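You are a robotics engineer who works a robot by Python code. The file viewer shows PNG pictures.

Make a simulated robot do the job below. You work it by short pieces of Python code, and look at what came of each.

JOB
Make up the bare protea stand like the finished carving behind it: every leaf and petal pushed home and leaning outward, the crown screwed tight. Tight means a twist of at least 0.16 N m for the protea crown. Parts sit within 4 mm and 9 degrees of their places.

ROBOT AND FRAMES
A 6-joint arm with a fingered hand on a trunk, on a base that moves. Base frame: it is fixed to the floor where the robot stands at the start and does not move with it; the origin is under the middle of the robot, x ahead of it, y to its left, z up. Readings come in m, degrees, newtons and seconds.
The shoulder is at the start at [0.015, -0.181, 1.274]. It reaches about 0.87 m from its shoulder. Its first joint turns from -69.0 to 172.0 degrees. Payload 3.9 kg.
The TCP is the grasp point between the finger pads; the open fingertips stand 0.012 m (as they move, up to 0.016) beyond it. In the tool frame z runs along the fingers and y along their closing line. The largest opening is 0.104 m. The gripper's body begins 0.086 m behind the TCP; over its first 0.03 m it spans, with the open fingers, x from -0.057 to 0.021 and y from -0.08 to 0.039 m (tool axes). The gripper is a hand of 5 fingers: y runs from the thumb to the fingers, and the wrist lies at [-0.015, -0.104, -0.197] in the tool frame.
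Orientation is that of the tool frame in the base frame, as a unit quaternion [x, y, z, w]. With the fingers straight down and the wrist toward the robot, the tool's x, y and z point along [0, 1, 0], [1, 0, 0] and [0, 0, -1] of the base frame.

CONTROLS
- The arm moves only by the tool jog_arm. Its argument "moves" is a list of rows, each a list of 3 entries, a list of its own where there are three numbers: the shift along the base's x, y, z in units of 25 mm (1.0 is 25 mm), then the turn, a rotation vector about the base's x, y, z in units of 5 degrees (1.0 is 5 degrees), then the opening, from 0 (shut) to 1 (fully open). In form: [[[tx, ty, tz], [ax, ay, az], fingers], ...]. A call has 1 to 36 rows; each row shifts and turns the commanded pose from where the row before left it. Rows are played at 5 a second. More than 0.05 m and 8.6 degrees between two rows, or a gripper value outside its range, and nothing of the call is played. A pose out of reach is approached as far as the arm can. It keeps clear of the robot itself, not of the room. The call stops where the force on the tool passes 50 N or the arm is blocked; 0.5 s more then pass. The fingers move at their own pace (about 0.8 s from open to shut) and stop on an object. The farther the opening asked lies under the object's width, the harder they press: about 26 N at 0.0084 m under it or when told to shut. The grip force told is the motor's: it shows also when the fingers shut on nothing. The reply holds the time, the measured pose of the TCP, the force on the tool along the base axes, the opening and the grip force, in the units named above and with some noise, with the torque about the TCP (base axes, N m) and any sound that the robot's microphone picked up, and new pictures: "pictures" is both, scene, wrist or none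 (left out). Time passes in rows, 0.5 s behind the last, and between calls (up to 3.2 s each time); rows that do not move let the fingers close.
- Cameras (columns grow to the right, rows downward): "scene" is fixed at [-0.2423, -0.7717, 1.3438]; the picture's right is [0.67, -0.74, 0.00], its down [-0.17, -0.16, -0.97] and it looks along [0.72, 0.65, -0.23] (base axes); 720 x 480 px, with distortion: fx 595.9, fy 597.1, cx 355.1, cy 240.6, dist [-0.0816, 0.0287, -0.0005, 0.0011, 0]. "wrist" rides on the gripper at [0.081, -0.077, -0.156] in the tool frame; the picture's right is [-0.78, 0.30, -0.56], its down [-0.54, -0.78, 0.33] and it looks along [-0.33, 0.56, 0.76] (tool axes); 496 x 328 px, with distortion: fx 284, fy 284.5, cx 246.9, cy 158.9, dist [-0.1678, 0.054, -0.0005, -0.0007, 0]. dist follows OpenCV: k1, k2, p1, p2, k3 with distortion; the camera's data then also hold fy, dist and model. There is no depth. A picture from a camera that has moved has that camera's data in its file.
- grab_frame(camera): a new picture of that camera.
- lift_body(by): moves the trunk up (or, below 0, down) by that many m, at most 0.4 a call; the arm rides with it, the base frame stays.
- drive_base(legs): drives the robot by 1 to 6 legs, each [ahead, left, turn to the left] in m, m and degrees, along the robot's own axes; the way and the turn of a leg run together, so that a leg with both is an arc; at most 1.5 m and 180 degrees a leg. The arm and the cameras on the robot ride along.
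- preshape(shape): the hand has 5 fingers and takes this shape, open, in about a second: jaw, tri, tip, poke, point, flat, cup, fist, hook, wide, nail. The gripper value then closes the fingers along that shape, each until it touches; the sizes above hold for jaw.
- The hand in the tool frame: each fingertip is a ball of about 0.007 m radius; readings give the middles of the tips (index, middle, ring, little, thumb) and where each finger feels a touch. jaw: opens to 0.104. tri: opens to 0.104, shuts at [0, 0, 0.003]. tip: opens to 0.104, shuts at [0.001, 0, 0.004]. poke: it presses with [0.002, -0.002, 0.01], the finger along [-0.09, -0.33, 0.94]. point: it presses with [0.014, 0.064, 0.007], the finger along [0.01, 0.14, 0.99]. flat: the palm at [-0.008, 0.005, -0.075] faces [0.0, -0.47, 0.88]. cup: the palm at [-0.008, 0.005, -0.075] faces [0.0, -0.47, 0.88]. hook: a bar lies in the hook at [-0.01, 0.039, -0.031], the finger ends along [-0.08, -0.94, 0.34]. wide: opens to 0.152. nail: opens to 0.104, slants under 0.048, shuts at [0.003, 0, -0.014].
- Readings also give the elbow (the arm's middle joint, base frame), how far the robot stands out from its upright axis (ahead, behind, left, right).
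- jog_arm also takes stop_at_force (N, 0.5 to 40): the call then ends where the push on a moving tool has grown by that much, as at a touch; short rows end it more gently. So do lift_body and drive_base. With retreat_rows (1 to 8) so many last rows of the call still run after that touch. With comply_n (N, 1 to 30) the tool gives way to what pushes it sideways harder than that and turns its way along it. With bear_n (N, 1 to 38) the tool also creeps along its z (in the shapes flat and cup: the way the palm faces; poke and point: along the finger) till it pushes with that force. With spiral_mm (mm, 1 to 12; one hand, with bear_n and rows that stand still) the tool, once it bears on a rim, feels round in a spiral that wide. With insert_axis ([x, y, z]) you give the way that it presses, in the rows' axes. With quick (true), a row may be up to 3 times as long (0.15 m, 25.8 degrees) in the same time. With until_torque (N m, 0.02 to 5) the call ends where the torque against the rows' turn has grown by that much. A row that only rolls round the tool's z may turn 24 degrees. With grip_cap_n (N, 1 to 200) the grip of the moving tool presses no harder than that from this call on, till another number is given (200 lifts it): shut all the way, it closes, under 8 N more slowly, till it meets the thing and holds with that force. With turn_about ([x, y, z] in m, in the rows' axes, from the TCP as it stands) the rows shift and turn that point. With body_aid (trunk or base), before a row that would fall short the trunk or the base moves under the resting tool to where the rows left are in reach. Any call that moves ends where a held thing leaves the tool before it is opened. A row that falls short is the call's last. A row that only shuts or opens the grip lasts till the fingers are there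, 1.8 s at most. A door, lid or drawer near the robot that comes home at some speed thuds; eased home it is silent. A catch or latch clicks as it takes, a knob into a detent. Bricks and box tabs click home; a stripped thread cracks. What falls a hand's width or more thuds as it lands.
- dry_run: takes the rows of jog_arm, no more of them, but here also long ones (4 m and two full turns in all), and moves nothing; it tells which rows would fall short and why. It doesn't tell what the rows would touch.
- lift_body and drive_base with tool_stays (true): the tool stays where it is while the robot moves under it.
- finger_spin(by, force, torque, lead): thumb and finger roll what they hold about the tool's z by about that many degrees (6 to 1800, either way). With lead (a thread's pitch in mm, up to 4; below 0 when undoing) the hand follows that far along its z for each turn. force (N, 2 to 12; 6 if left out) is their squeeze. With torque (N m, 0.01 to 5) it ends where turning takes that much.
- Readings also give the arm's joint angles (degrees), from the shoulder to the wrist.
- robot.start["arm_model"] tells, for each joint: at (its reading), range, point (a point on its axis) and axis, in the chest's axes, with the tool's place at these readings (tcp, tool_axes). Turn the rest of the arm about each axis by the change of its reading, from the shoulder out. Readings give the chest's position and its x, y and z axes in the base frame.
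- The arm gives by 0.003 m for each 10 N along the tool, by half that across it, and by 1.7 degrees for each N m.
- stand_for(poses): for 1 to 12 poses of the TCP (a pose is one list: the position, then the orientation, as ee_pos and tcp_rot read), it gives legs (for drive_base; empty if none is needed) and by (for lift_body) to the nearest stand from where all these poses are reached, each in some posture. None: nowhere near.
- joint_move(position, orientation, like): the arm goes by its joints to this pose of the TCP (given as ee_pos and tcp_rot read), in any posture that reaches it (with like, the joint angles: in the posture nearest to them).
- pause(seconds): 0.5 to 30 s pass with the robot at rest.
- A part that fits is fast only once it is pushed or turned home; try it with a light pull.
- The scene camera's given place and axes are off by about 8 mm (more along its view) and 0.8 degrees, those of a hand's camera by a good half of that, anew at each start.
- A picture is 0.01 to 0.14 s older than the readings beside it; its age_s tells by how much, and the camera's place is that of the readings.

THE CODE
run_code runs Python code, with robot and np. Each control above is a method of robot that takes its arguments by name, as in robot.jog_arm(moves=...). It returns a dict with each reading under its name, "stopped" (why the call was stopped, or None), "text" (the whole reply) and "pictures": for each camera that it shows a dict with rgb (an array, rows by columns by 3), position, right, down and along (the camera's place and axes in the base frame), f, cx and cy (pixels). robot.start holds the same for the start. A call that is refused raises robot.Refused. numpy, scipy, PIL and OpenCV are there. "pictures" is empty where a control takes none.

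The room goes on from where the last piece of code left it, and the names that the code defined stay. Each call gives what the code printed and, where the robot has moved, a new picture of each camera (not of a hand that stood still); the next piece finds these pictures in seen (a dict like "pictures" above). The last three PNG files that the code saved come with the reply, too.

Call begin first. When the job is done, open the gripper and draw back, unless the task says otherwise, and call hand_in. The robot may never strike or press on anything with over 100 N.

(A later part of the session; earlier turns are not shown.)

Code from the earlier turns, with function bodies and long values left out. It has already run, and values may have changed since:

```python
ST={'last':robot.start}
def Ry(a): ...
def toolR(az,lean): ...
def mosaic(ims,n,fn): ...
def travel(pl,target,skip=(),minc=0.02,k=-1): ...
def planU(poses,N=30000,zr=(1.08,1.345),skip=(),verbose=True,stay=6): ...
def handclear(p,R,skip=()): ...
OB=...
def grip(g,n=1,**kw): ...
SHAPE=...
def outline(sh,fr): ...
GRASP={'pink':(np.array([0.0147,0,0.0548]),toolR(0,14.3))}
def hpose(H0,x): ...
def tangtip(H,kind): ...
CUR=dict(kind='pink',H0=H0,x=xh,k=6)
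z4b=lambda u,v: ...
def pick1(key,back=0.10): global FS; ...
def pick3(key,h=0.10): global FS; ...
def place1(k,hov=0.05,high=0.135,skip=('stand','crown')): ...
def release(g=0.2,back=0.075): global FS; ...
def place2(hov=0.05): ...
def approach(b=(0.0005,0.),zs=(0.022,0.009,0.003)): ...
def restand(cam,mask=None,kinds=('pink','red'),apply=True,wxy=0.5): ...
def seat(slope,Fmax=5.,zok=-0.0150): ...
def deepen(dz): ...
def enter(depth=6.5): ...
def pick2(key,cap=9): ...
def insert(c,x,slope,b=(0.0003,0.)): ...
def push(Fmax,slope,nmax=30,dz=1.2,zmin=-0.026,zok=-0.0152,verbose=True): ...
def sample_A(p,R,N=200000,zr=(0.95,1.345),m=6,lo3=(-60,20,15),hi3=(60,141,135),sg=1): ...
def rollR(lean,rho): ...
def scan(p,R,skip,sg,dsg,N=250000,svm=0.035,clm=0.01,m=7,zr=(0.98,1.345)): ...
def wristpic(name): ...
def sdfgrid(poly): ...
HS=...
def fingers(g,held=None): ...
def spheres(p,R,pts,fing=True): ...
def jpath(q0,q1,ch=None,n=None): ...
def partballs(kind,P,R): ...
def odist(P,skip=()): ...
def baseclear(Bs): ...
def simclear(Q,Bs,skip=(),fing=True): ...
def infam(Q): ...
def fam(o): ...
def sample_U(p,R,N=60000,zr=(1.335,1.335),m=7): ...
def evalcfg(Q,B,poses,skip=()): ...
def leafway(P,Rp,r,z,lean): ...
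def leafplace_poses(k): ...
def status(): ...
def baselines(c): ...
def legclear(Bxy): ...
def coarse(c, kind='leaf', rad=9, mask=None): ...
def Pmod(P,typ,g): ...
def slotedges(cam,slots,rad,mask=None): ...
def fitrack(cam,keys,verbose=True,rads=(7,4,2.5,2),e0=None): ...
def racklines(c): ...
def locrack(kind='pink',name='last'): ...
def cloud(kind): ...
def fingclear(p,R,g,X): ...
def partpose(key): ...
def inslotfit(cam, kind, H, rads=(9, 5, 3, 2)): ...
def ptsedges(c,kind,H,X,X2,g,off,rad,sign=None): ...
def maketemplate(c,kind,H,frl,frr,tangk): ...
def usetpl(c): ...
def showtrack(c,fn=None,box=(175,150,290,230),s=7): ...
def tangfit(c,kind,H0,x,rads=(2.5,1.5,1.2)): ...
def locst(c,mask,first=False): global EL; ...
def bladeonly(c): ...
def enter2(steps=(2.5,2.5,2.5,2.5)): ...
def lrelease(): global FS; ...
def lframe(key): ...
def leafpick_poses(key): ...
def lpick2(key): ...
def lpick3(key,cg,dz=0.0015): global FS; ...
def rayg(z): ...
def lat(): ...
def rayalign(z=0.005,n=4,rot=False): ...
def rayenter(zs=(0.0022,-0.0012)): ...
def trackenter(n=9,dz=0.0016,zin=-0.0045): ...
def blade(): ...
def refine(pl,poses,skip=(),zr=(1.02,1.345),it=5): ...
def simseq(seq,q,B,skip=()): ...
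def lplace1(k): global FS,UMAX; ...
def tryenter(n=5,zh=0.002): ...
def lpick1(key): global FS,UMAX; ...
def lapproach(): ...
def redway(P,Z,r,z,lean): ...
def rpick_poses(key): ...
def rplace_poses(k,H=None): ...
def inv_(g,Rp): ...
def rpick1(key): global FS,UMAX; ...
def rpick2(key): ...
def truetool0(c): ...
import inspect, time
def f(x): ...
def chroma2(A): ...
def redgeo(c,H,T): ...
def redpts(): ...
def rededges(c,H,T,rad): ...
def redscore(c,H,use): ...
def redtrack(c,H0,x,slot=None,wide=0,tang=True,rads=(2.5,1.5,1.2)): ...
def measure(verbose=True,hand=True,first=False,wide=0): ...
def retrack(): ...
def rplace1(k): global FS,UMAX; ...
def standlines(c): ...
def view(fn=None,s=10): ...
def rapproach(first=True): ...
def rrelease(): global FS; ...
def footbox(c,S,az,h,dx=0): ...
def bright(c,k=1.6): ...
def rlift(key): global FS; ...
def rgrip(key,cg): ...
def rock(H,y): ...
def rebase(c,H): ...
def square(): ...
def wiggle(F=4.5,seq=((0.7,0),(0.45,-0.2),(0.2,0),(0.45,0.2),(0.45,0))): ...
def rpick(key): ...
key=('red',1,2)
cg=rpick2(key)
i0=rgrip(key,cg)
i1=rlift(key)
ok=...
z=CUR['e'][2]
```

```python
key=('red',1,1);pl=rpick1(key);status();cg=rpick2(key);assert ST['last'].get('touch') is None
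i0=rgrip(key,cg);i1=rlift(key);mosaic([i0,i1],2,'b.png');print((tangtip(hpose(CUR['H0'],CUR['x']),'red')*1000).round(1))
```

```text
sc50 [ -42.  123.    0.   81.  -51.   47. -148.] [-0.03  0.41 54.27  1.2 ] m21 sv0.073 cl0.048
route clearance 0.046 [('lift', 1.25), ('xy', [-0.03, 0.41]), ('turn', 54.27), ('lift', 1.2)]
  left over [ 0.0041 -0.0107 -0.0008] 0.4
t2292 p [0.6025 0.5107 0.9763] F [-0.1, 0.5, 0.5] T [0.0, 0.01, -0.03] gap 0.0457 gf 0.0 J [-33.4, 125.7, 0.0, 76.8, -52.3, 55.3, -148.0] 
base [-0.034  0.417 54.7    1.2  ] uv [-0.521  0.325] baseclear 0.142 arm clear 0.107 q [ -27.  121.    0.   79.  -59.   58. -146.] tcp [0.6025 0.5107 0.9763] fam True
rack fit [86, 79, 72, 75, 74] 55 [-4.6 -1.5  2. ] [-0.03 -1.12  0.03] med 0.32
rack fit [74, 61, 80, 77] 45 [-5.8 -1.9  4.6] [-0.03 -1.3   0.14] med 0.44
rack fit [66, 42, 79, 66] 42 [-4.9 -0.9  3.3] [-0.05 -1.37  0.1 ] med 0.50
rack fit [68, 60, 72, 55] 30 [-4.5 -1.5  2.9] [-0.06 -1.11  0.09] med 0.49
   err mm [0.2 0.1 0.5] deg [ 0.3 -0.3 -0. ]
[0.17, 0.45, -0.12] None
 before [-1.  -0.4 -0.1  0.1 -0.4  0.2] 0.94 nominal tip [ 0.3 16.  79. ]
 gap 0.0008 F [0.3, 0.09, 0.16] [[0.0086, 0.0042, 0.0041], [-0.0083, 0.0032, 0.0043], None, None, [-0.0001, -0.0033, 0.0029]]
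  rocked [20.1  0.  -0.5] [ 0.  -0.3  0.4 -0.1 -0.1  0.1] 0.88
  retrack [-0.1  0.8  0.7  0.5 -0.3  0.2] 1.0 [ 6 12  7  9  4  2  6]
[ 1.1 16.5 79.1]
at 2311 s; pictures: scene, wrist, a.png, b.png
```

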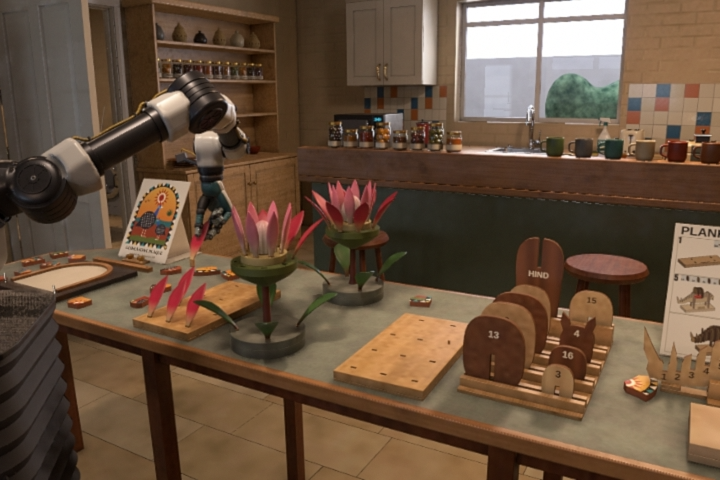

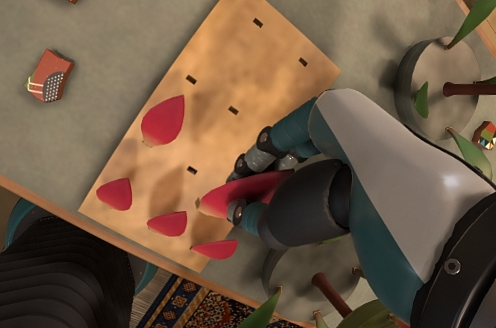

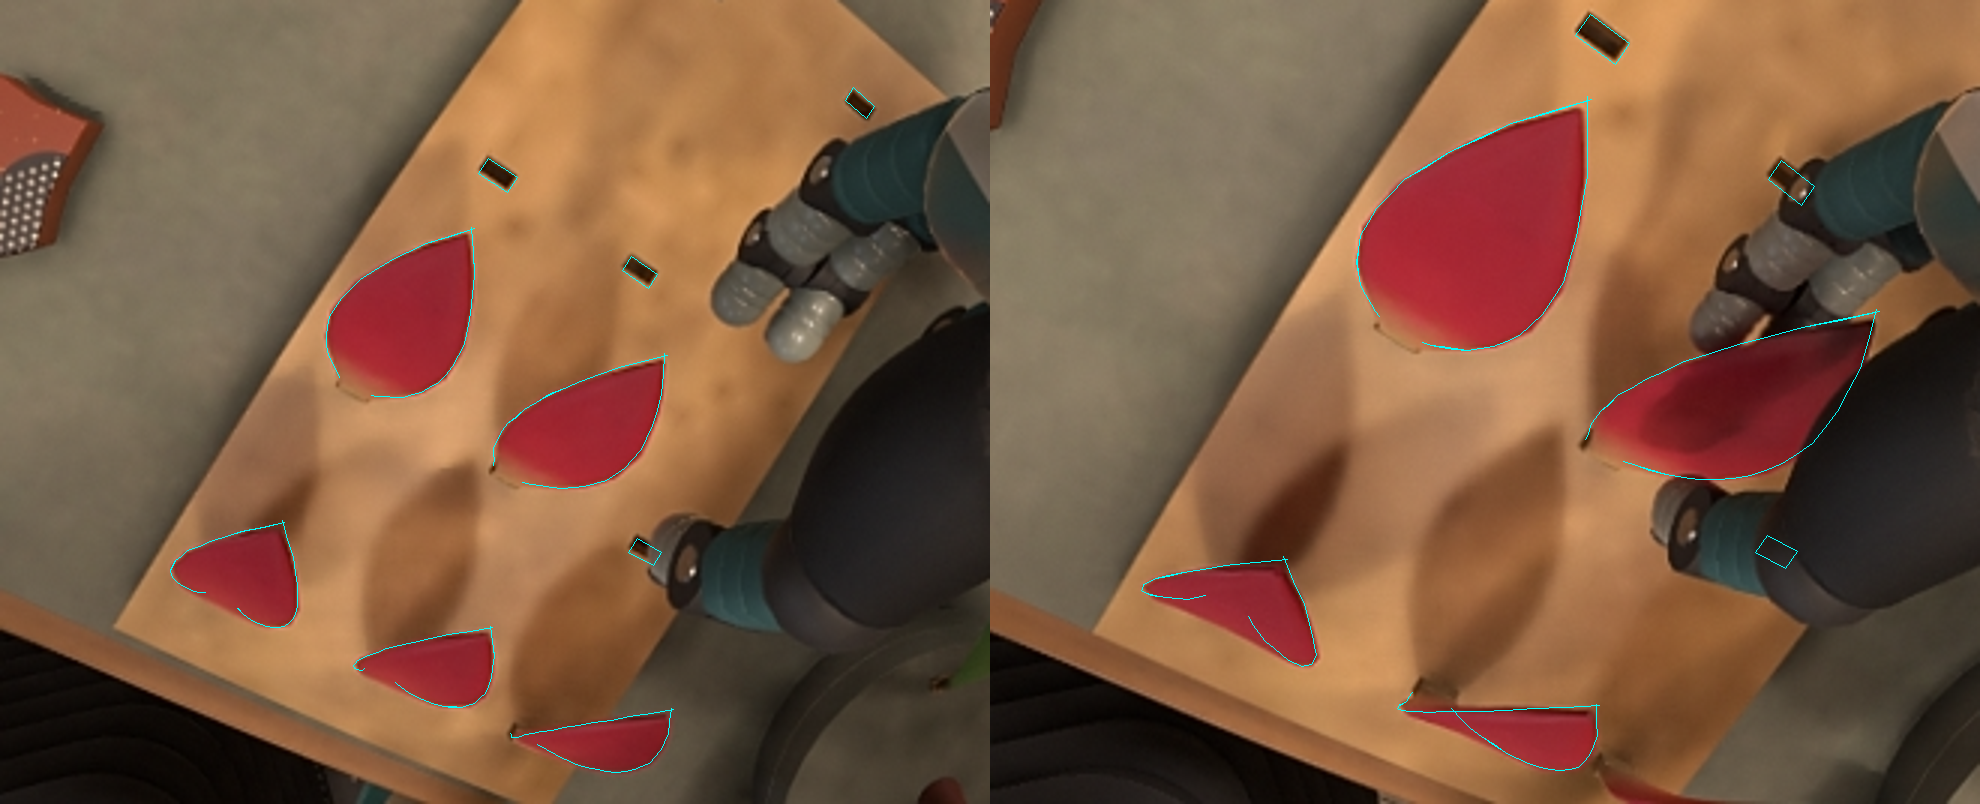

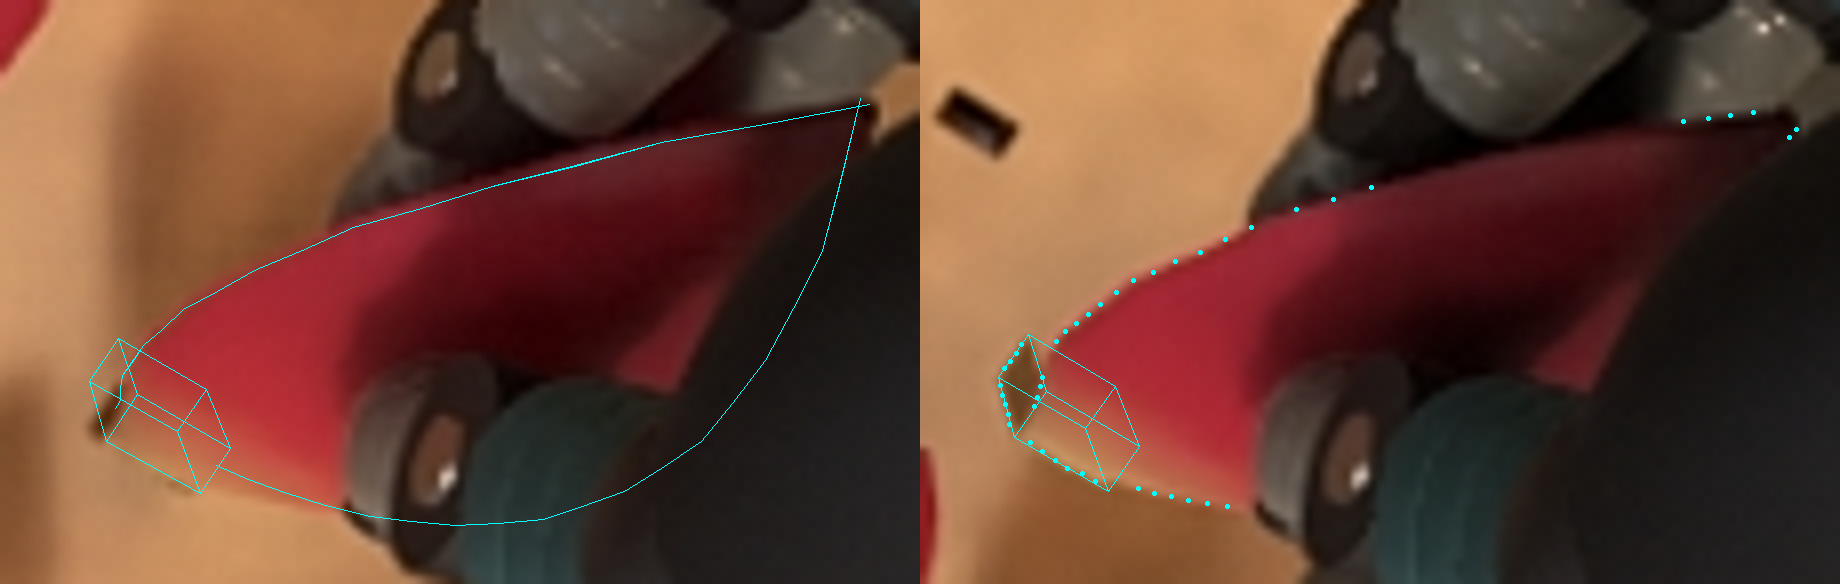

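```python
def rinsert():
    square();ok=tryenter(3);print('entered',ok)
    if not ok: return False
    seat(0.45,4.5,zok=-0.014);wiggle();view('c.png');return CUR['e'][2]<-0.012
pl=rplace1(1);rapproach();assert CUR['q']>0.7 and CUR['c']['q'][0]>25
ok=rinsert();print(ok)
```

```text
sc44 [-15. 116.   0.  81. -61.  74. 120.] [-0.08  0.42 43.88  1.22] m20 sv0.074 cl0.021
route clearance 0.047 [('lift', 1.22), ('xy', [-0.08, 0.42]), ('turn', 43.88), ('lift', 1.22)]
  left over [-0.0013 -0.0057 -0.0028] 0.8
t2326 p [0.5384 0.3538 1.1435] F [-0.3, 0.4, 0.2] T [0.04, -0.02, 0.01] gap 0.0002 gf 9.2 J [-18.0, 129.7, 0.0, 76.0, -46.9, 78.2, 116.8] 
base [-0.077  0.416 44.2    1.221] uv [-0.562  0.334] baseclear 0.191 arm clear 0.096 q [-12. 127.   0.  79. -51.  79. 119.] tcp [0.5384 0.3538 1.1435] fam True
  coarse [-0.5 -1.5] 2.2
 tip(r,t,z) [30.3  0.3 70. ] rot [ 0.5 -0.5  0.8] F [ 0.1 -0.4 -0.6] | [ 0. -0.] 0.89 [ 6 12  7  7  2  1  6] | stand (64, 66) [ 0.6 -2.3  0.9]
 tip(r,t,z) [12.4  2.5 34.9] rot [-0.2 -0.9  0.4] F [-0.3  0.1 -0.1] | [-0.5  0.2] 0.80 [ 6 12  7  1  3  2  6] | stand (53, 56) [ 0.1 -1.9  1.3]
 tip(r,t,z) [ 3.9  3.2 14.6] rot [ 0.3 -0.8  0.5] F [ 0.2  0.1 -0.4] | [ 0.5 -0. ] 0.89 [ 6 12  7  5  3  2  6] | stand (47, 52) [ 0.3 -3.1  1.1]
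 tip(r,t,z) [-0.2 -1.4  5.6] rot [-1.1  0.4  0.8] F [ 0.2 -0.   0.1] | [-2.4 -1.2] 0.91 [ 6 12  7  5  4  2  6] | stand (40, 50) [ 0.8 -1.7  1.9]
 tip(r,t,z) [1.  0.9 2.6] rot [-1.1  0.3  0.7] F [-0.4 -0.1 -0.1] | [0.1 0.1] 0.91 [ 6 12  7  5  4  2  6] | stand (47, 52) [ 1.6 -1.2  0.7]
 tip(r,t,z) [ 0.5  0.8 -2.5] rot [0.1 0.2 1.8] F [-0.3  0.1 -0.1] | [ 0.4 -0. ] 1.00 [ 6 12  7  0  0  2  6] | stand (45, 48) [ 0.5 -1.5  0.5]
  try 0 
 tip(r,t,z) [ 0.6  1.2 -7.9] rot [-0.1 -0.3  1.1] F [ 0.1  0.  -0.5] | [0.5 0.7] 1.00 [ 6 12  7  0  0  2  6] | stand (51, 52) [-0.  -2.   2.2]
entered True
[[  0.7   0.4   0.5   0.5   0.5   0.3   0.2]
 [  1.1   0.6   0.7   1.2   0.6   0.9   1.1]
 [ -8.7  -9.7 -10.7 -12.4 -13.  -13.3 -13.8]
 [ -0.3   0.2   0.4   0.6   0.7   2.1   2.8]
 [ -0.2   0.1  -0.3  -0.3  -0.8  -0.3  -0.5]
 [  0.1   0.3   0.3   0.3   2.3   3.8   6.6]]
  seat F 6.6 z -13.8
[[  0.3   0.5 -13.6  -0.1  -0.4   1.5   2.6  -0.1   5.2]
 [  0.3   0.8 -13.5  -0.5  -0.1   1.7   1.8  -0.6   4.8]
 [  0.5   0.8 -13.3  -0.5   0.4   1.6   1.7  -0.5   4.4]
 [  0.5   0.4 -13.5   0.1   0.4   1.3   1.7   0.1   4.1]
 [  0.5   0.4 -13.5   0.1   0.4   1.3   1.7   0.1   4.1]]
True
at 2358 s; pictures: scene, wrist, b.png, a.png, c.png
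```

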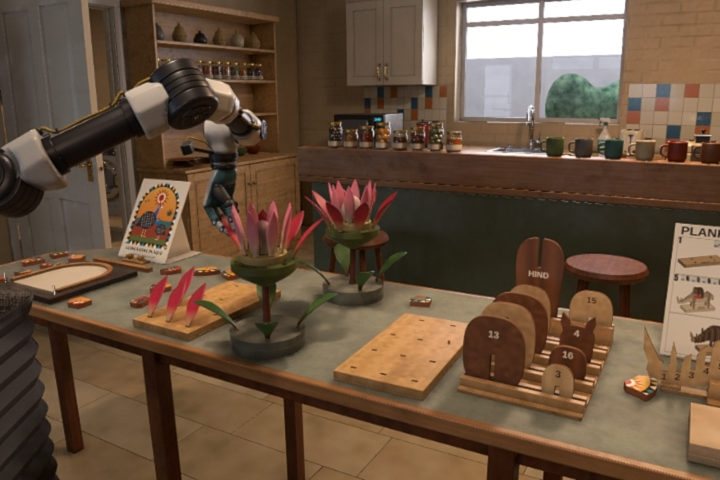

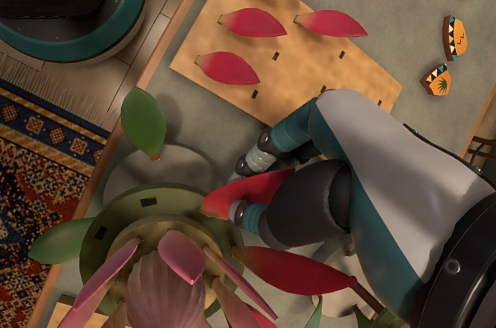

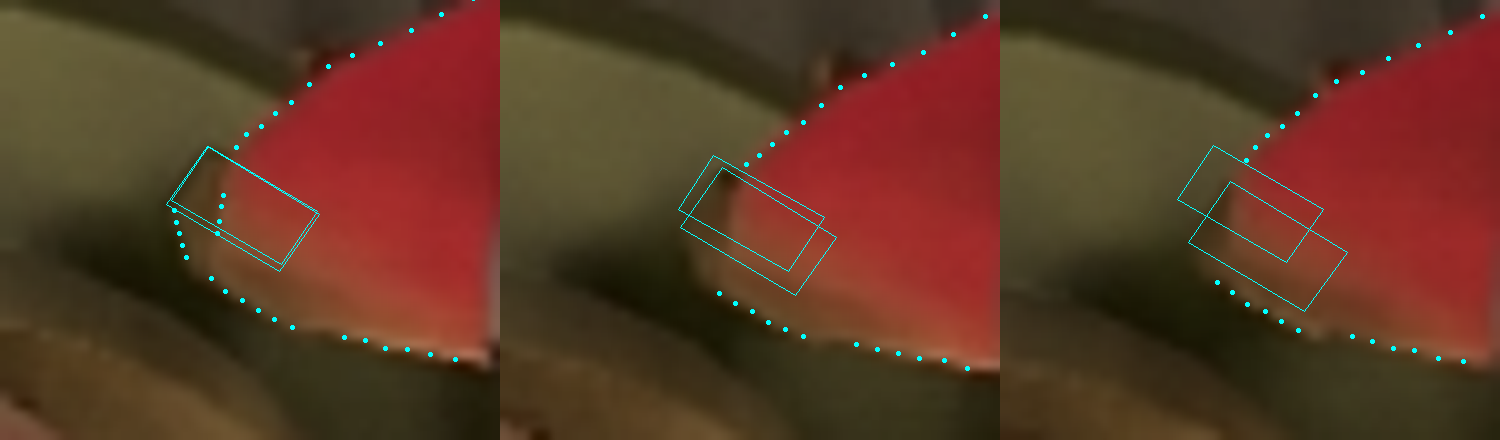

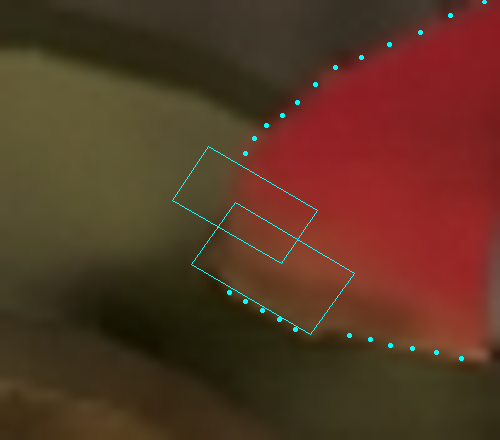

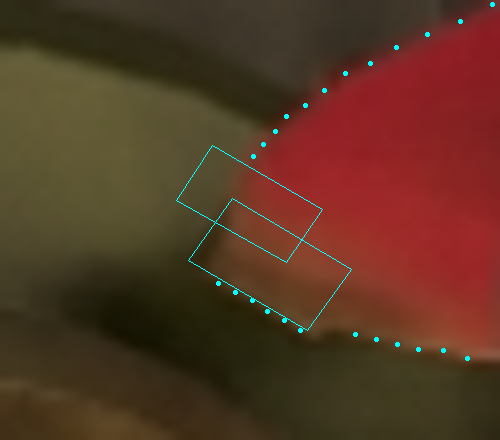

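```python
assert rrelease()
key=('red',1,0);pl=rpick1(key);status();cg=rpick2(key);assert ST['last'].get('touch') is None
i0=rgrip(key,cg);i1=rlift(key);mosaic([i0,i1],2,'b.png');print((tangtip(hpose(CUR['H0'],CUR['x']),'red')*1000).round(1))
```

```text
red 1 offset mm/deg [ 2.7  0.   3.6 -0.9  1.8 -1.3] [74, 76, 74] med 0.19
  sc50 [ -41.  120.    0.   88.  -59.   44. -137.] [-0.    0.46 57.07  1.22] m25 sv0.071 cl0.065
route clearance 0.046 [('lift', 1.22), ('turn', 57.07), ('xy', [-0.0, 0.46]), ('lift', 1.22)]
  left over [ 0.0027 -0.0044 -0.0034] 0.6
t2383 p [0.5891 0.5739 0.9762] F [-1.0, -0.1, 0.0] T [0.03, 0.01, -0.01] gap 0.0453 gf 0.0 J [-30.5, 121.7, 0.0, 85.6, -61.9, 54.1, -136.0] 
base [-0.006  0.457 57.4    1.22 ] uv [-0.484  0.357] baseclear 0.110 arm clear 0.107 q [ -25.  118.    0.   87.  -67.   57. -134.] tcp [0.5891 0.5739 0.9762] fam True
rack fit [78, 71, 75] 30 [-4.6 -0.9  3.1] [-0.01 -0.89  0.04] med 0.31
rack fit [58, 76] 31 [-3.7  0.   4.2] [-0.2  -0.84  0.04] med 0.44
rack fit [56, 68] 33 [-3.6  0.8  3.1] [-0.11 -0.92  0.02] med 0.63
rack fit [42, 54] 23 [ 0.1  0.1 -0.2] [-0.91 -0.26 -0.28] med 0.54
   err mm [-0.4  1.6  3.5] deg [ 0.9 -0.6  0.3]
rack fit [56, 60] 25 [-0.5  0.2  1.5] [-0.7  -0.46 -0.11] med 0.63
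   err mm [ 0.2 -1.5 -1.6] deg [0.  0.1 0.2]
rack fit [58, 62] 40 [-3.  -0.4  3.9] [-0.15 -0.95  0.07] med 0.63
   err mm [ 0.  -0.1 -1.8] deg [-0.5  0.6  0. ]
[0.55, -0.01, -0.14] None
 before [-0.6 -0.2 -0.1  0.2 -0.4  0.2] 1.0 nominal tip [-0.7 15.6 81.3]
 gap 0.0001 F [-0.25, 0.01, -0.17] [[0.0083, 0.0026, 0.0037], [-0.0082, 0.0023, 0.0044], None, None, [-0.0006, -0.0027, 0.0041]]
  rocked [20.6  0.5 -1. ] [ 0.4 -0.7 -0.5 -0.4  0.3  0.1] 0.82
  retrack [-0.   0.2  0.2 -0.1 -0.1 -0. ] 1.0 [ 6 12  7  9  4  2  6]
[-0.3 15.7 81.4]
at 2405 s; pictures: scene, wrist, c.png, a.png, b.png
```

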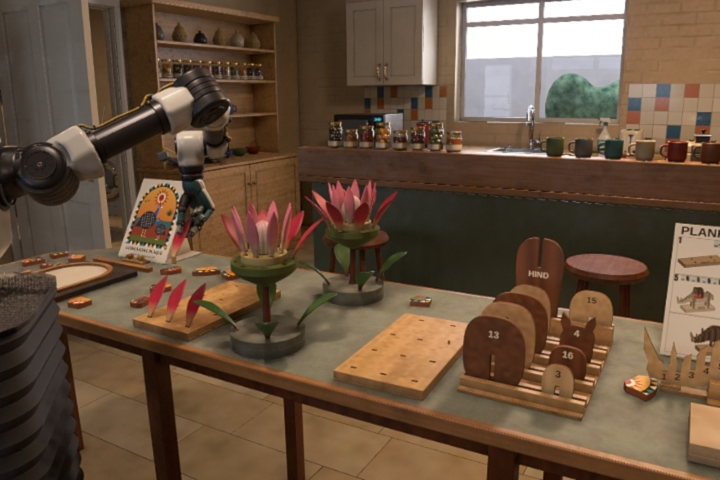

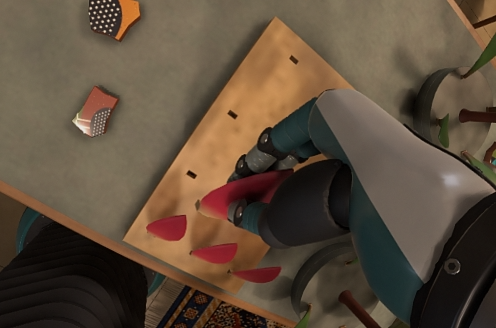

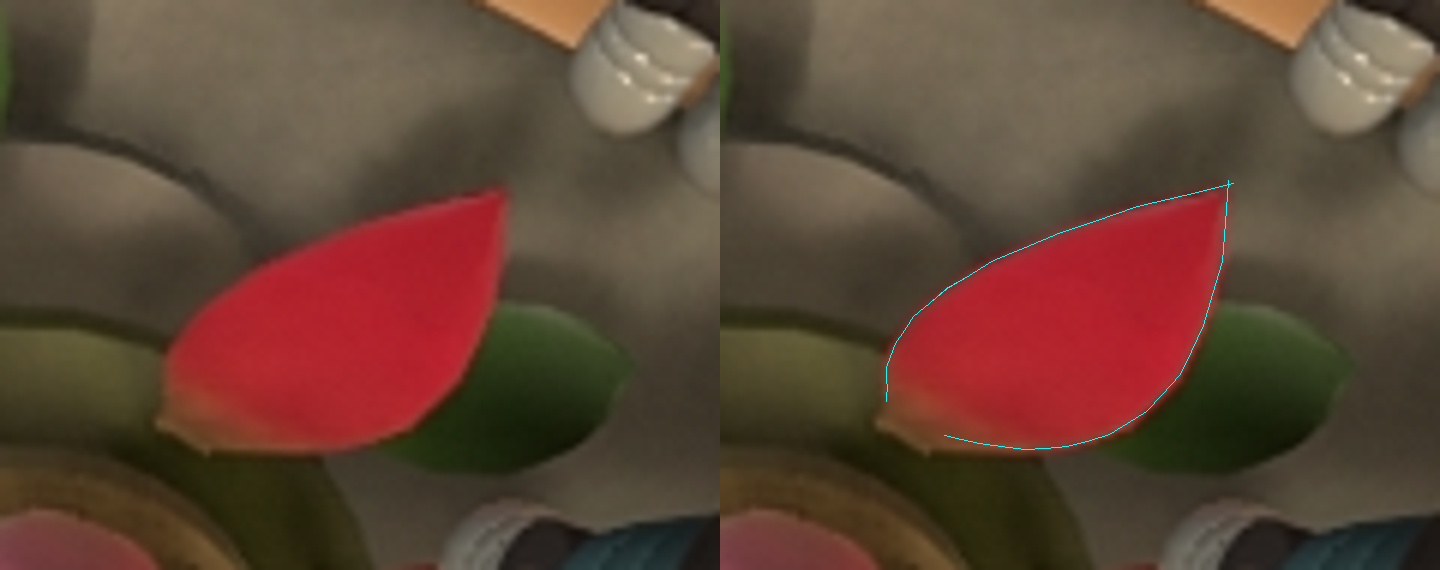

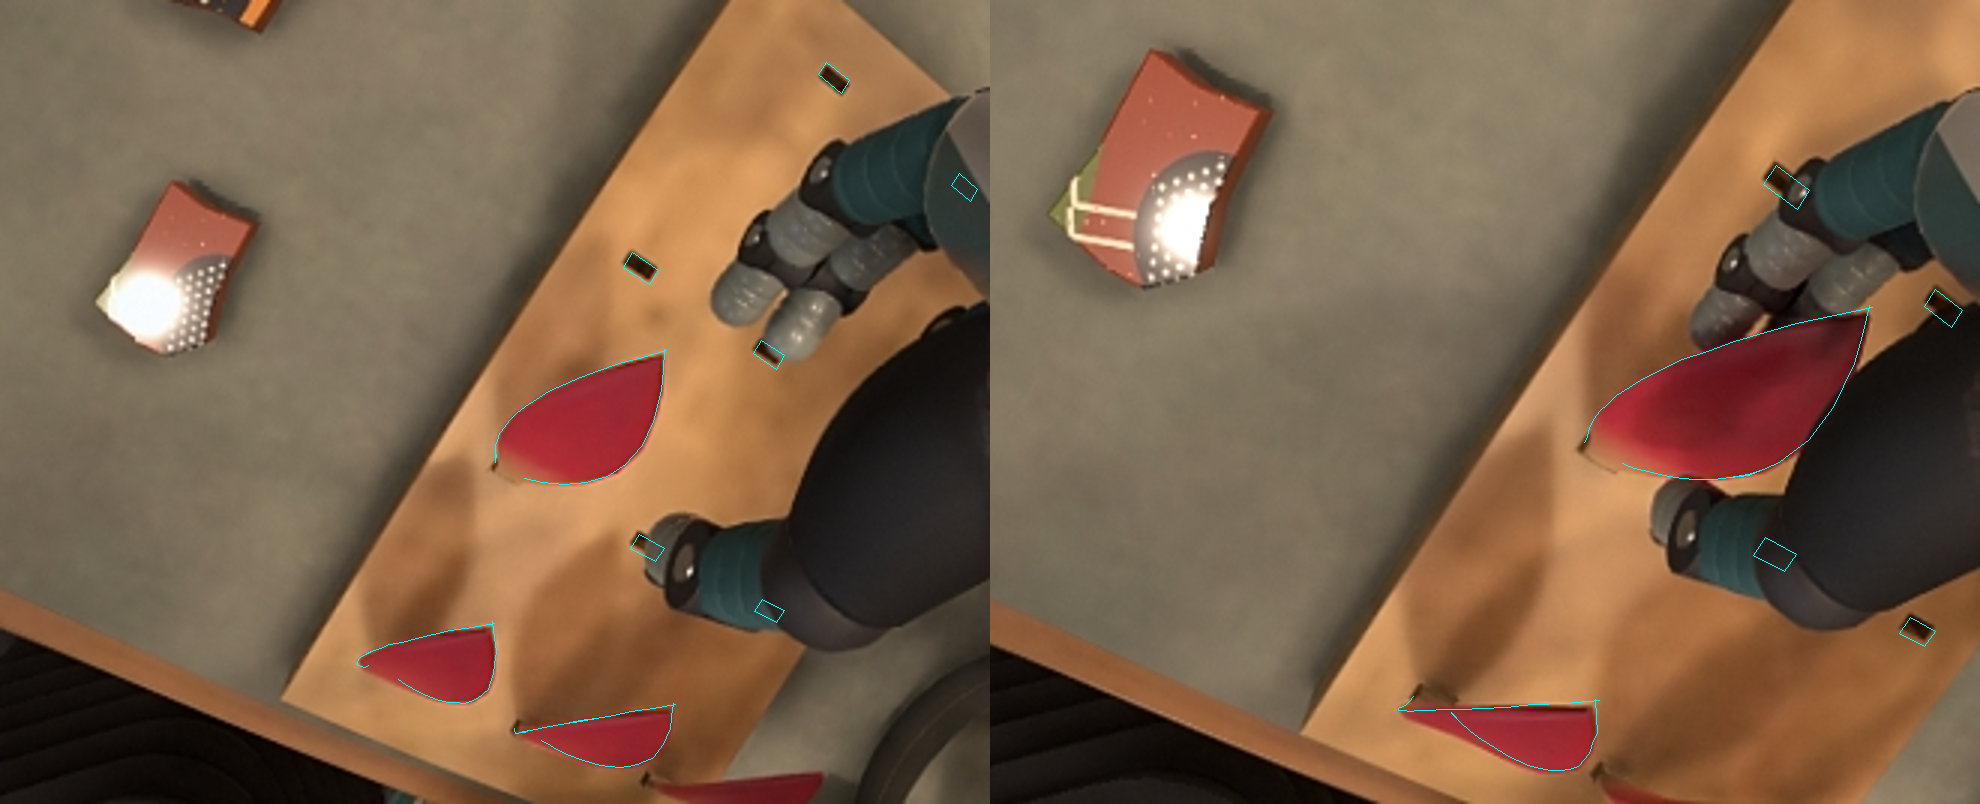

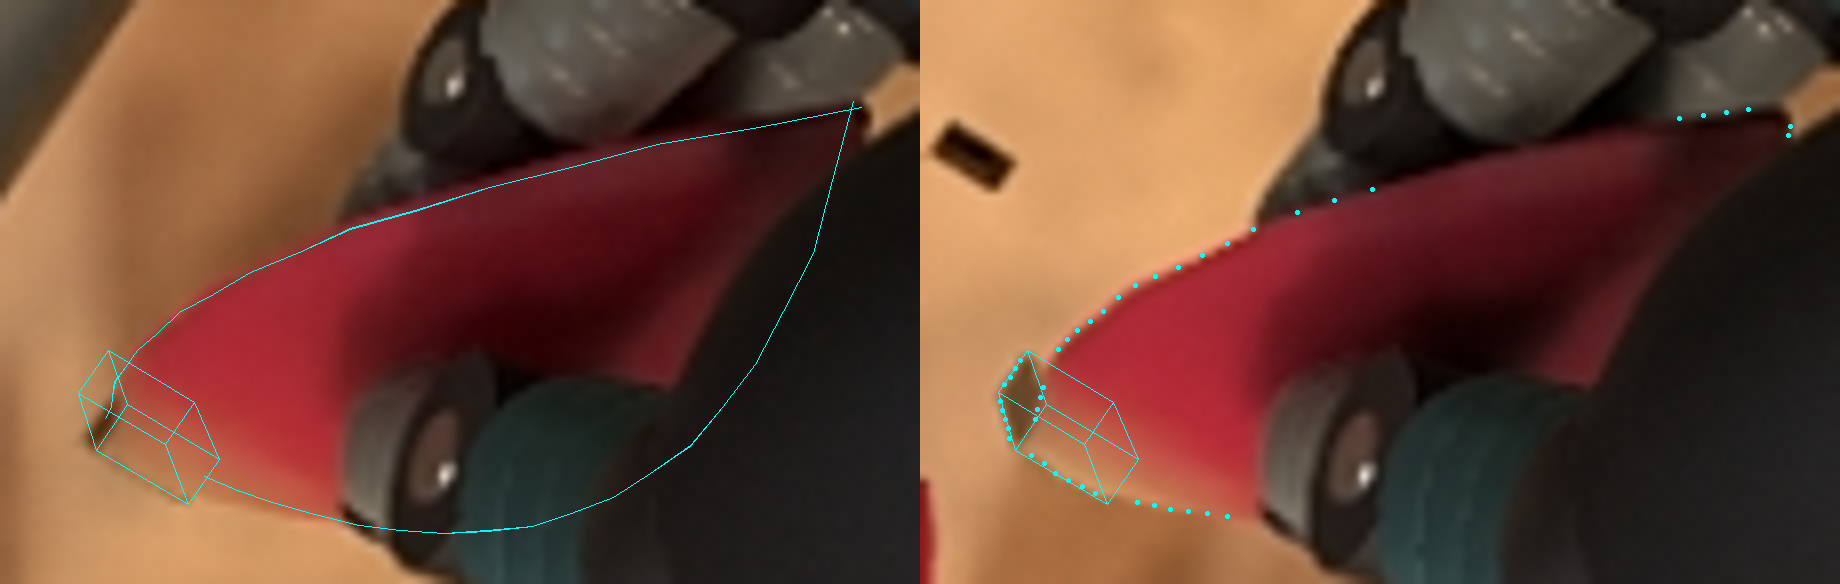

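```python
pl=rplace1(2);rapproach();assert CUR['q']>0.7 and CUR['c']['q'][0]>25
ok=rinsert();print(ok)
```

```text
sc43 [-15. 117.   0.  90. -62.  72.  76.] [-0.13  0.43 37.08  1.23] m24 sv0.075 cl0.021
route clearance 0.025 [('lift', 1.23), ('xy', [-0.13, 0.43]), ('turn', 37.08), ('lift', 1.23)]
  left over [ 0.001  -0.0005 -0.0011] 0.2
t2417 p [0.4517 0.309  1.1452] F [-0.1, 0.9, -0.4] T [-0.01, 0.03, 0.02] gap 0.0001 gf 9.0 J [-11.2, 127.0, 0.0, 89.9, -51.7, 77.5, 75.3] 
base [-0.126  0.435 36.8    1.234] uv [-0.606  0.365] baseclear 0.236 arm clear 0.098 q [ -6. 123.   0.  92. -55.  80.  77.] tcp [0.4517 0.309  1.1452] fam True
  coarse [-1.  -0.5] 1.87
 tip(r,t,z) [30.4  0.2 69.8] rot [ 0.3 -1.   1.1] F [-0.3  0.2 -0.2] | [ 0. -0.] 0.96 [ 6 12  7  8  4  1  6] | stand (53, 56) [ 1.4 -1.1  0.2]
 tip(r,t,z) [12.   1.8 34.1] rot [ 0.2 -0.2  0.2] F [0.2 0.  0.6] | [-0.1 -0. ] 0.83 [ 6 12  7  2  4  1  6] | stand (49, 51) [ 1.9 -1.2  0.5]
 tip(r,t,z) [ 5.   5.  14.3] rot [ 1.2 -1.  -0.6] F [-0.1 -0.2 -0.6] | [1.7 0.9] 0.83 [ 6 12  7  5  2  0  6] | stand (45, 49) [ 0.6 -2.   0.9]
 tip(r,t,z) [2.3 1.5 6.1] rot [ 1.3 -1.  -0.8] F [-0.3 -0.1 -0.1] | [0.  0.1] 0.83 [ 6 12  7  4  3  0  6] | stand (45, 47) [ 1.6 -0.2  1.2]
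 tip(r,t,z) [0.7 0.7 1.8] rot [ 2.4 -1.1 -0.1] F [-0.1 -0.1 -0.2] | [0.4 0.2] 0.83 [ 6 11  7  5  3  0  6] | stand (51, 53) [ 1.  -0.7  2.1]
 tip(r,t,z) [ 0.5  0.8 -3.3] rot [ 2.5 -0.6 -0.6] F [ 0.2 -0.1  0.1] | [ 0.4 -0.5] 0.94 [ 6 12  7  0  0  0  6] | stand (45, 51) [ 2.  -1.3  1.7]
  try 0 
 tip(r,t,z) [ 0.6  0.8 -6.9] rot [ 2.  -1.1 -0.4] F [ 0.2  0.2 -0.1] | [-0.6  0.6] 0.94 [ 6 12  7  0  0  0  6] | stand (47, 52) [ 0.9 -1.7  0.5]
entered True
[[  0.5   0.7   0.5   0.5   0.7   0.5   0.4   0.2   0.1   0. ]
 [  0.5   0.8   0.9   0.5   0.8   0.5   0.   -0.5  -0.5  -0.2]
 [ -7.8  -9.4 -10.2 -11.  -12.  -13.6 -14.1 -14.7 -14.7 -14.8]
 [  0.1   0.1   0.1  -0.3   0.2   0.2   0.4   0.8   1.6   2.3]
 [  0.3  -0.5  -0.6  -0.1  -0.    0.2  -0.2  -0.1   0.4   0.1]
 [ -0.3   0.3   0.2  -0.1   0.   -0.1   0.7   3.8   4.1   5.2]]
  seat F 5.2 z -14.8
[[  0.3  -0.6 -14.8   0.   -1.   -0.3   2.2  -0.2   4.6]
 [ -0.1  -0.2 -14.7  -0.2  -0.7  -0.2   2.2  -0.1   4. ]
 [ -0.1   0.1 -14.6   0.1   1.2  -0.7   1.7  -0.1   3.7]
 [  0.   -0.2 -14.6   0.4   0.8  -0.4   2.    0.3   4.6]
 [  0.   -0.2 -14.6   0.4   0.8  -0.4   2.    0.3   4.6]]
True
at 2453 s; pictures: scene, wrist, b.png, a.png, c.png
```

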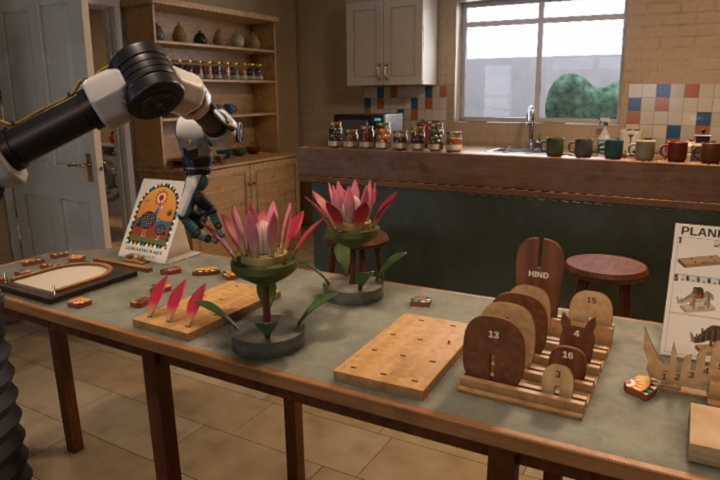

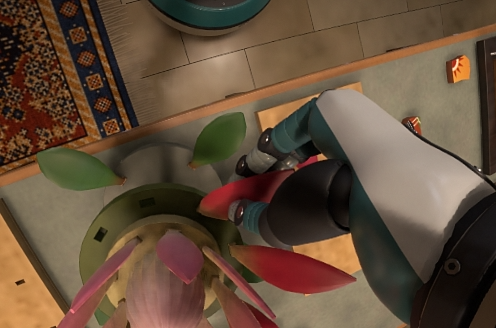

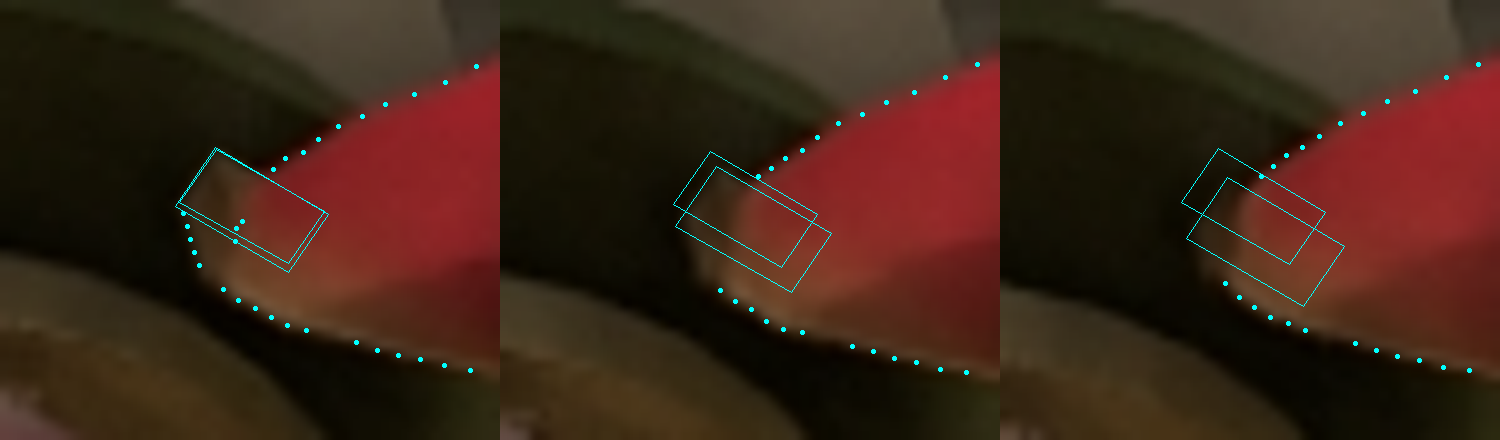

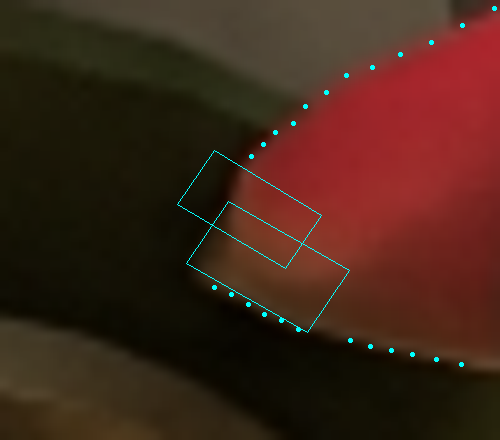

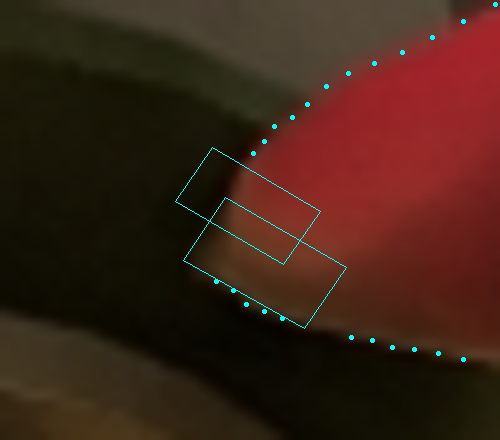

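```python
assert rrelease()
key=('red',0,2);UMAX=-0.47;FS=fingers(0.45);poses=rpick_poses(key)
print([round(float(handclear(p,R,(key,'rackR','table'))),3) for p,R in poses])
pl=planU(poses,skip=(key,),zr=(1.08,1.345),stay=2)
```

```text
red 2 offset mm/deg [ 2.4  0.2  4.3  0.5  2.2 -1.1] [61, 65, 70] med 0.17
[0.02, 0.011, 0.011, 0.015, 0.017, 0.017]
  sc39 [ -22.  125.    0.  106.  -66.   52. -110.] [ 0.04  0.19 65.41  1.14] m20 sv0.080 cl0.007
at 2466 s; pictures: scene, wrist, c.png
```

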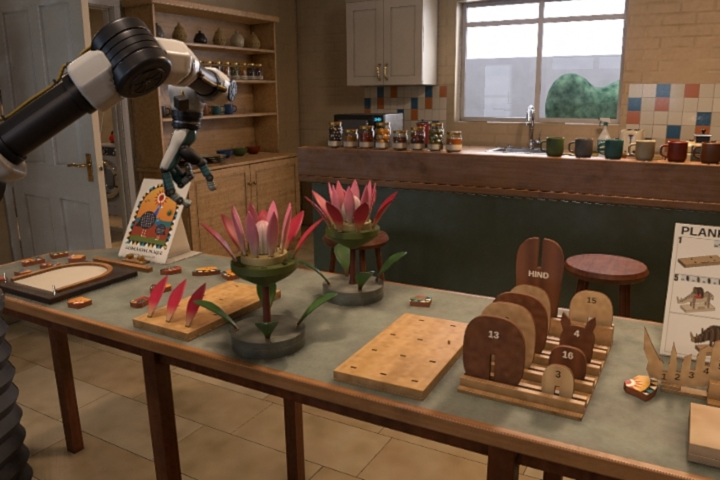

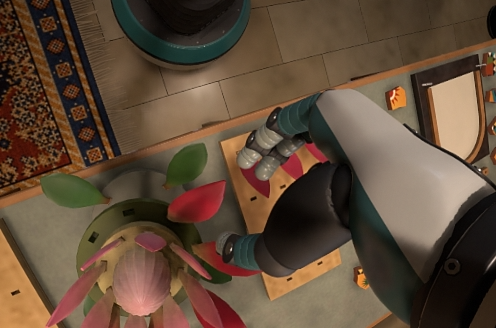

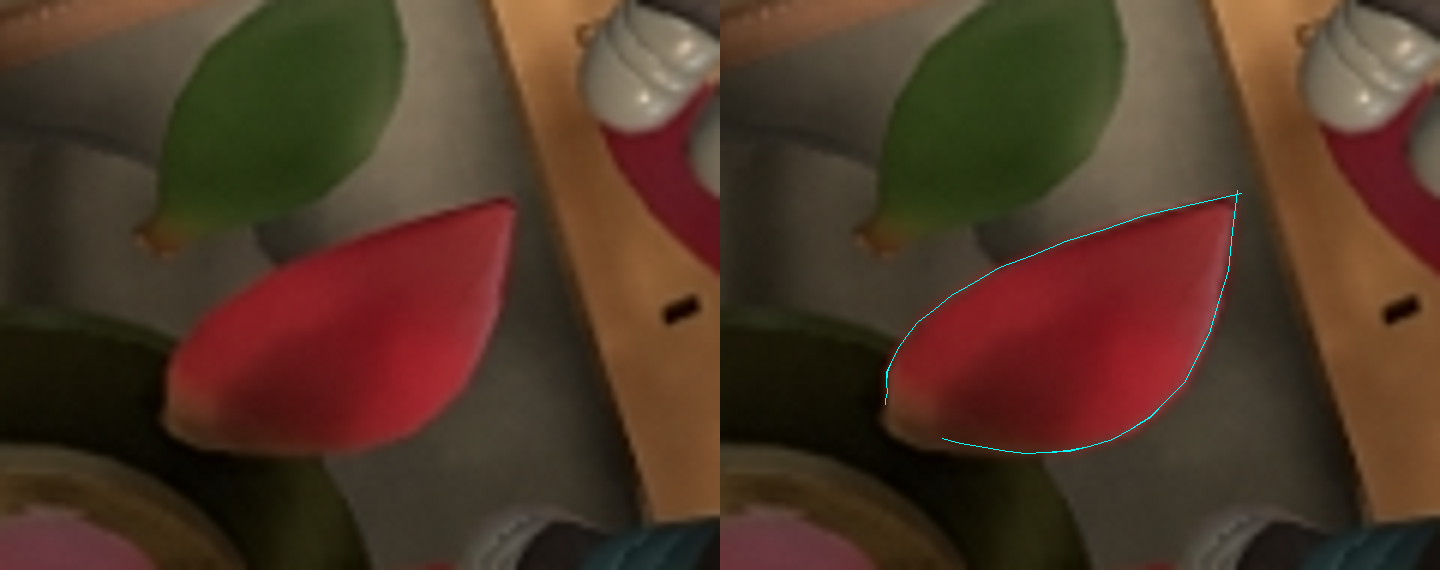

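```python
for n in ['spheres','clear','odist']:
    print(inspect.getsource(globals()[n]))
print(np.array(HS).round(3))
def near(p,R,skip=(),top=3):
    S=np.r_[HS,FS];X=p+R.apply(S[:,:3]);out=[]
    for k in OB:
        if k in skip: continue
        d=odist(X,[j for j in OB if j!=k])-S[:,3];i=d.argmin();out.append((round(float(d[i]),3),k,int(i),X[i].round(3)))
    return sorted(out,key=lambda t:t[0])[:top]
for p,R in poses: print(p.round(3),near(p,R,(key,'rackR','table')))
```

```text
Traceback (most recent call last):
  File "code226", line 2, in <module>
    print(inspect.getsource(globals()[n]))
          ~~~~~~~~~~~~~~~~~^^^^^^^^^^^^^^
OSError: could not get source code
at 2466 s; pictures: none, as the robot has not moved
```

```python
print(np.array(HS).round(3))
def near(p,R,skip=(),top=3):
    S=np.r_[HS,FS];X=p+R.apply(S[:,:3]);out=[]
    for k in OB:
        if k in skip: continue
        d=odist(X,[j for j in OB if j!=k])-S[:,3];i=d.argmin();out.append((round(float(d[i]),3),k,int(i),X[i].round(3)))
    return sorted(out,key=lambda t:t[0])[:top]
for p,R in poses: print(p.round(3),near(p,R,(key,'rackR','table')))
for q in pl['Q']:
    print([(k,round(float(simclear(q[None],pl['B'][None],[j for j in OB if j!=k],False)[0]),3)) for k in (('pr',0),('pr',1),('pr',2),'stand',('pl',1))])
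```

```text
[[-0.016 -0.072 -0.154  0.038]
 [-0.016 -0.045 -0.125  0.042]
 [-0.018 -0.01  -0.1    0.042]
 [-0.036  0.024 -0.075  0.024]
 [ 0.003  0.028 -0.078  0.021]
 [ 0.088 -0.088 -0.172  0.023]
 [ 0.045 -0.085 -0.168  0.016]
 [ 0.004 -0.03  -0.07   0.02 ]]
[0.492 0.419 0.884] [(0.02, ('pr', 1), 0, array([0.526, 0.41 , 1.051])), (0.037, ('red', 0, 1), 15, array([0.512, 0.433, 0.863])), (0.056, ('pl', 0), 3, array([0.561, 0.398, 0.931]))]
[0.492 0.419 0.934] [(0.011, ('pr', 1), 1, array([0.531, 0.411, 1.062])), (0.036, ('red', 0, 1), 15, array([0.512, 0.433, 0.913])), (0.068, 'stand', 2, array([0.545, 0.412, 1.021]))]
[0.492 0.419 1.014] [(0.011, ('pr', 1), 2, array([0.545, 0.412, 1.101])), (0.063, ('pr', 0), 3, array([0.561, 0.398, 1.061])), (0.071, 'stand', 1, array([0.531, 0.411, 1.142]))]
[0.507 0.423 0.902] [(0.015, ('pr', 1), 0, array([0.542, 0.414, 1.069])), (0.04, ('red', 0, 1), 15, array([0.528, 0.436, 0.881])), (0.056, ('pl', 0), 3, array([0.577, 0.401, 0.949]))]
[0.523 0.426 0.926] [(0.017, ('pr', 1), 0, array([0.549, 0.415, 1.095])), (0.047, ('red', 0, 1), 15, array([0.545, 0.44 , 0.906])), (0.064, ('pr', 0), 1, array([0.556, 0.417, 1.056]))]
[0.525 0.426 0.976] [(0.017, ('pr', 1), 1, array([0.551, 0.416, 1.107])), (0.059, ('pr', 0), 2, array([0.569, 0.418, 1.068])), (0.064, ('red', 0, 1), 15, array([0.548, 0.441, 0.957]))]
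[(('pr', 0), 0.035), (('pr', 1), 0.007), (('pr', 2), 0.07), ('stand', 0.012), (('pl', 1), 0.09)]
[(('pr', 0), 0.061), (('pr', 1), 0.011), (('pr', 2), 0.072), ('stand', 0.038), (('pl', 1), 0.114)]
[(('pr', 0), 0.063), (('pr', 1), 0.011), (('pr', 2), 0.085), ('stand', 0.071), (('pl', 1), 0.124)]
[(('pr', 0), 0.037), (('pr', 1), 0.015), (('pr', 2), 0.084), ('stand', 0.021), (('pl', 1), 0.111)]
[(('pr', 0), 0.054), (('pr', 1), 0.017), (('pr', 2), 0.088), ('stand', 0.039), (('pl', 1), 0.124)]
[(('pr', 0), 0.059), (('pr', 1), 0.017), (('pr', 2), 0.093), ('stand', 0.074), (('pl', 1), 0.124)]
at 2466 s; pictures: none, as the robot has not moved
```

```python
def tiltpose(ps,a,dy=0.):
    p,R=ps;o=np.array([0,0,0.004]);R2=R*Ry(a);return p+R.apply(o)-R2.apply(o)+R.apply([dy,0,0]),R2
for a in(-10,-7,0,7):
    pp=[tiltpose(p,a) for p in poses];print(a,[round(float(handclear(p,R,(key,'rackR','table'))),3) for p,R in pp])
    Hh=inv_(pp[0],partpose(key)[1]) if False else None
P,Rp=partpose(key)
for a in(0,-7):
    p,R=tiltpose(poses[0],a);O=outline(SHAPE['red'],np.linspace(0.5,1,6)).mean(1).reshape(-1,3);print(a,(R.inv().apply(P+Rp.apply(O)-p)*1000).round(0).T)
```

```text
-10 [0.035, 0.033, 0.028, 0.04, 0.04, 0.037]
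-7 [0.037, 0.026, 0.023, 0.033, 0.034, 0.031]
0 [0.02, 0.011, 0.011, 0.015, 0.017, 0.017]
7 [0.007, -0.006, -0.002, -0.002, -0.001, 0.003]
0 [[-20. -19. -16. -12.  -7.   0.  20.  19.  16.  12.   7.  -0.]
 [ -1.   1.   3.   5.   9.  13.  -1.   1.   3.   5.   9.  13.]
 [ 10.  -1. -12. -23. -34. -44.  10.  -1. -12. -23. -34. -44.]]
-7 [[-19. -19. -18. -16. -12.  -6.  20.  18.  14.   9.   2.  -6.]
 [ -1.   1.   3.   5.   9.  13.  -1.   1.   3.   5.   9.  13.]
 [ 13.   1. -10. -21. -33. -44.   8.  -3. -14. -24. -34. -44.]]
at 2466 s; pictures: none, as the robot has not moved
```

```python
GR0=GRASP['red'];TILT=0.
def settilt(a):
    global TILT
    TILT=a;GRASP['red']=(GR0[0],GR0[1]*Ry(a))
def redway(P,Z,r,z,lean): return P+Z.apply([r,0,z]),Z*toolR(0,lean)*Ry(TILT)
settilt(-7.5)
key=('red',0,2);poses=rpick_poses(key);print([round(float(handclear(p,R,(key,'rackR','table'))),3) for p,R in poses])
pl=planU(poses,skip=(key,),zr=(1.08,1.345),stay=2);assert pl['cl']>0.02
grip(0.45,2);travel(pl,poses[-1],minc=0.02);status()
```

```text
[0.037, 0.027, 0.024, 0.034, 0.035, 0.032]
  sc43 [ -31.  127.    0.  108.  -73.   49. -117.] [ 0.02  0.32 54.5   1.18] m20 sv0.076 cl0.024
route clearance 0.046 [('lift', 1.23), ('turn', 54.5), ('xy', [0.02, 0.32]), ('lift', 1.18)]
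  left over [ 0.0006  0.0002 -0.0028] 0.4
t2479 p [0.5252 0.4275 0.9751] F [0.0, -0.3, 0.2] T [-0.01, 0.01, -0.03] gap 0.045 gf 0.0 J [-20.7, 130.5, 0.0, 103.8, -67.0, 57.9, -123.7] 
base [ 0.019  0.322 54.3    1.185] uv [-0.492  0.219] baseclear 0.111 arm clear 0.033 q [ -17.  127.    0.  106.  -71.   60. -122.] tcp [0.5252 0.4275 0.9751] fam True
at 2479 s; pictures: scene, wrist
```

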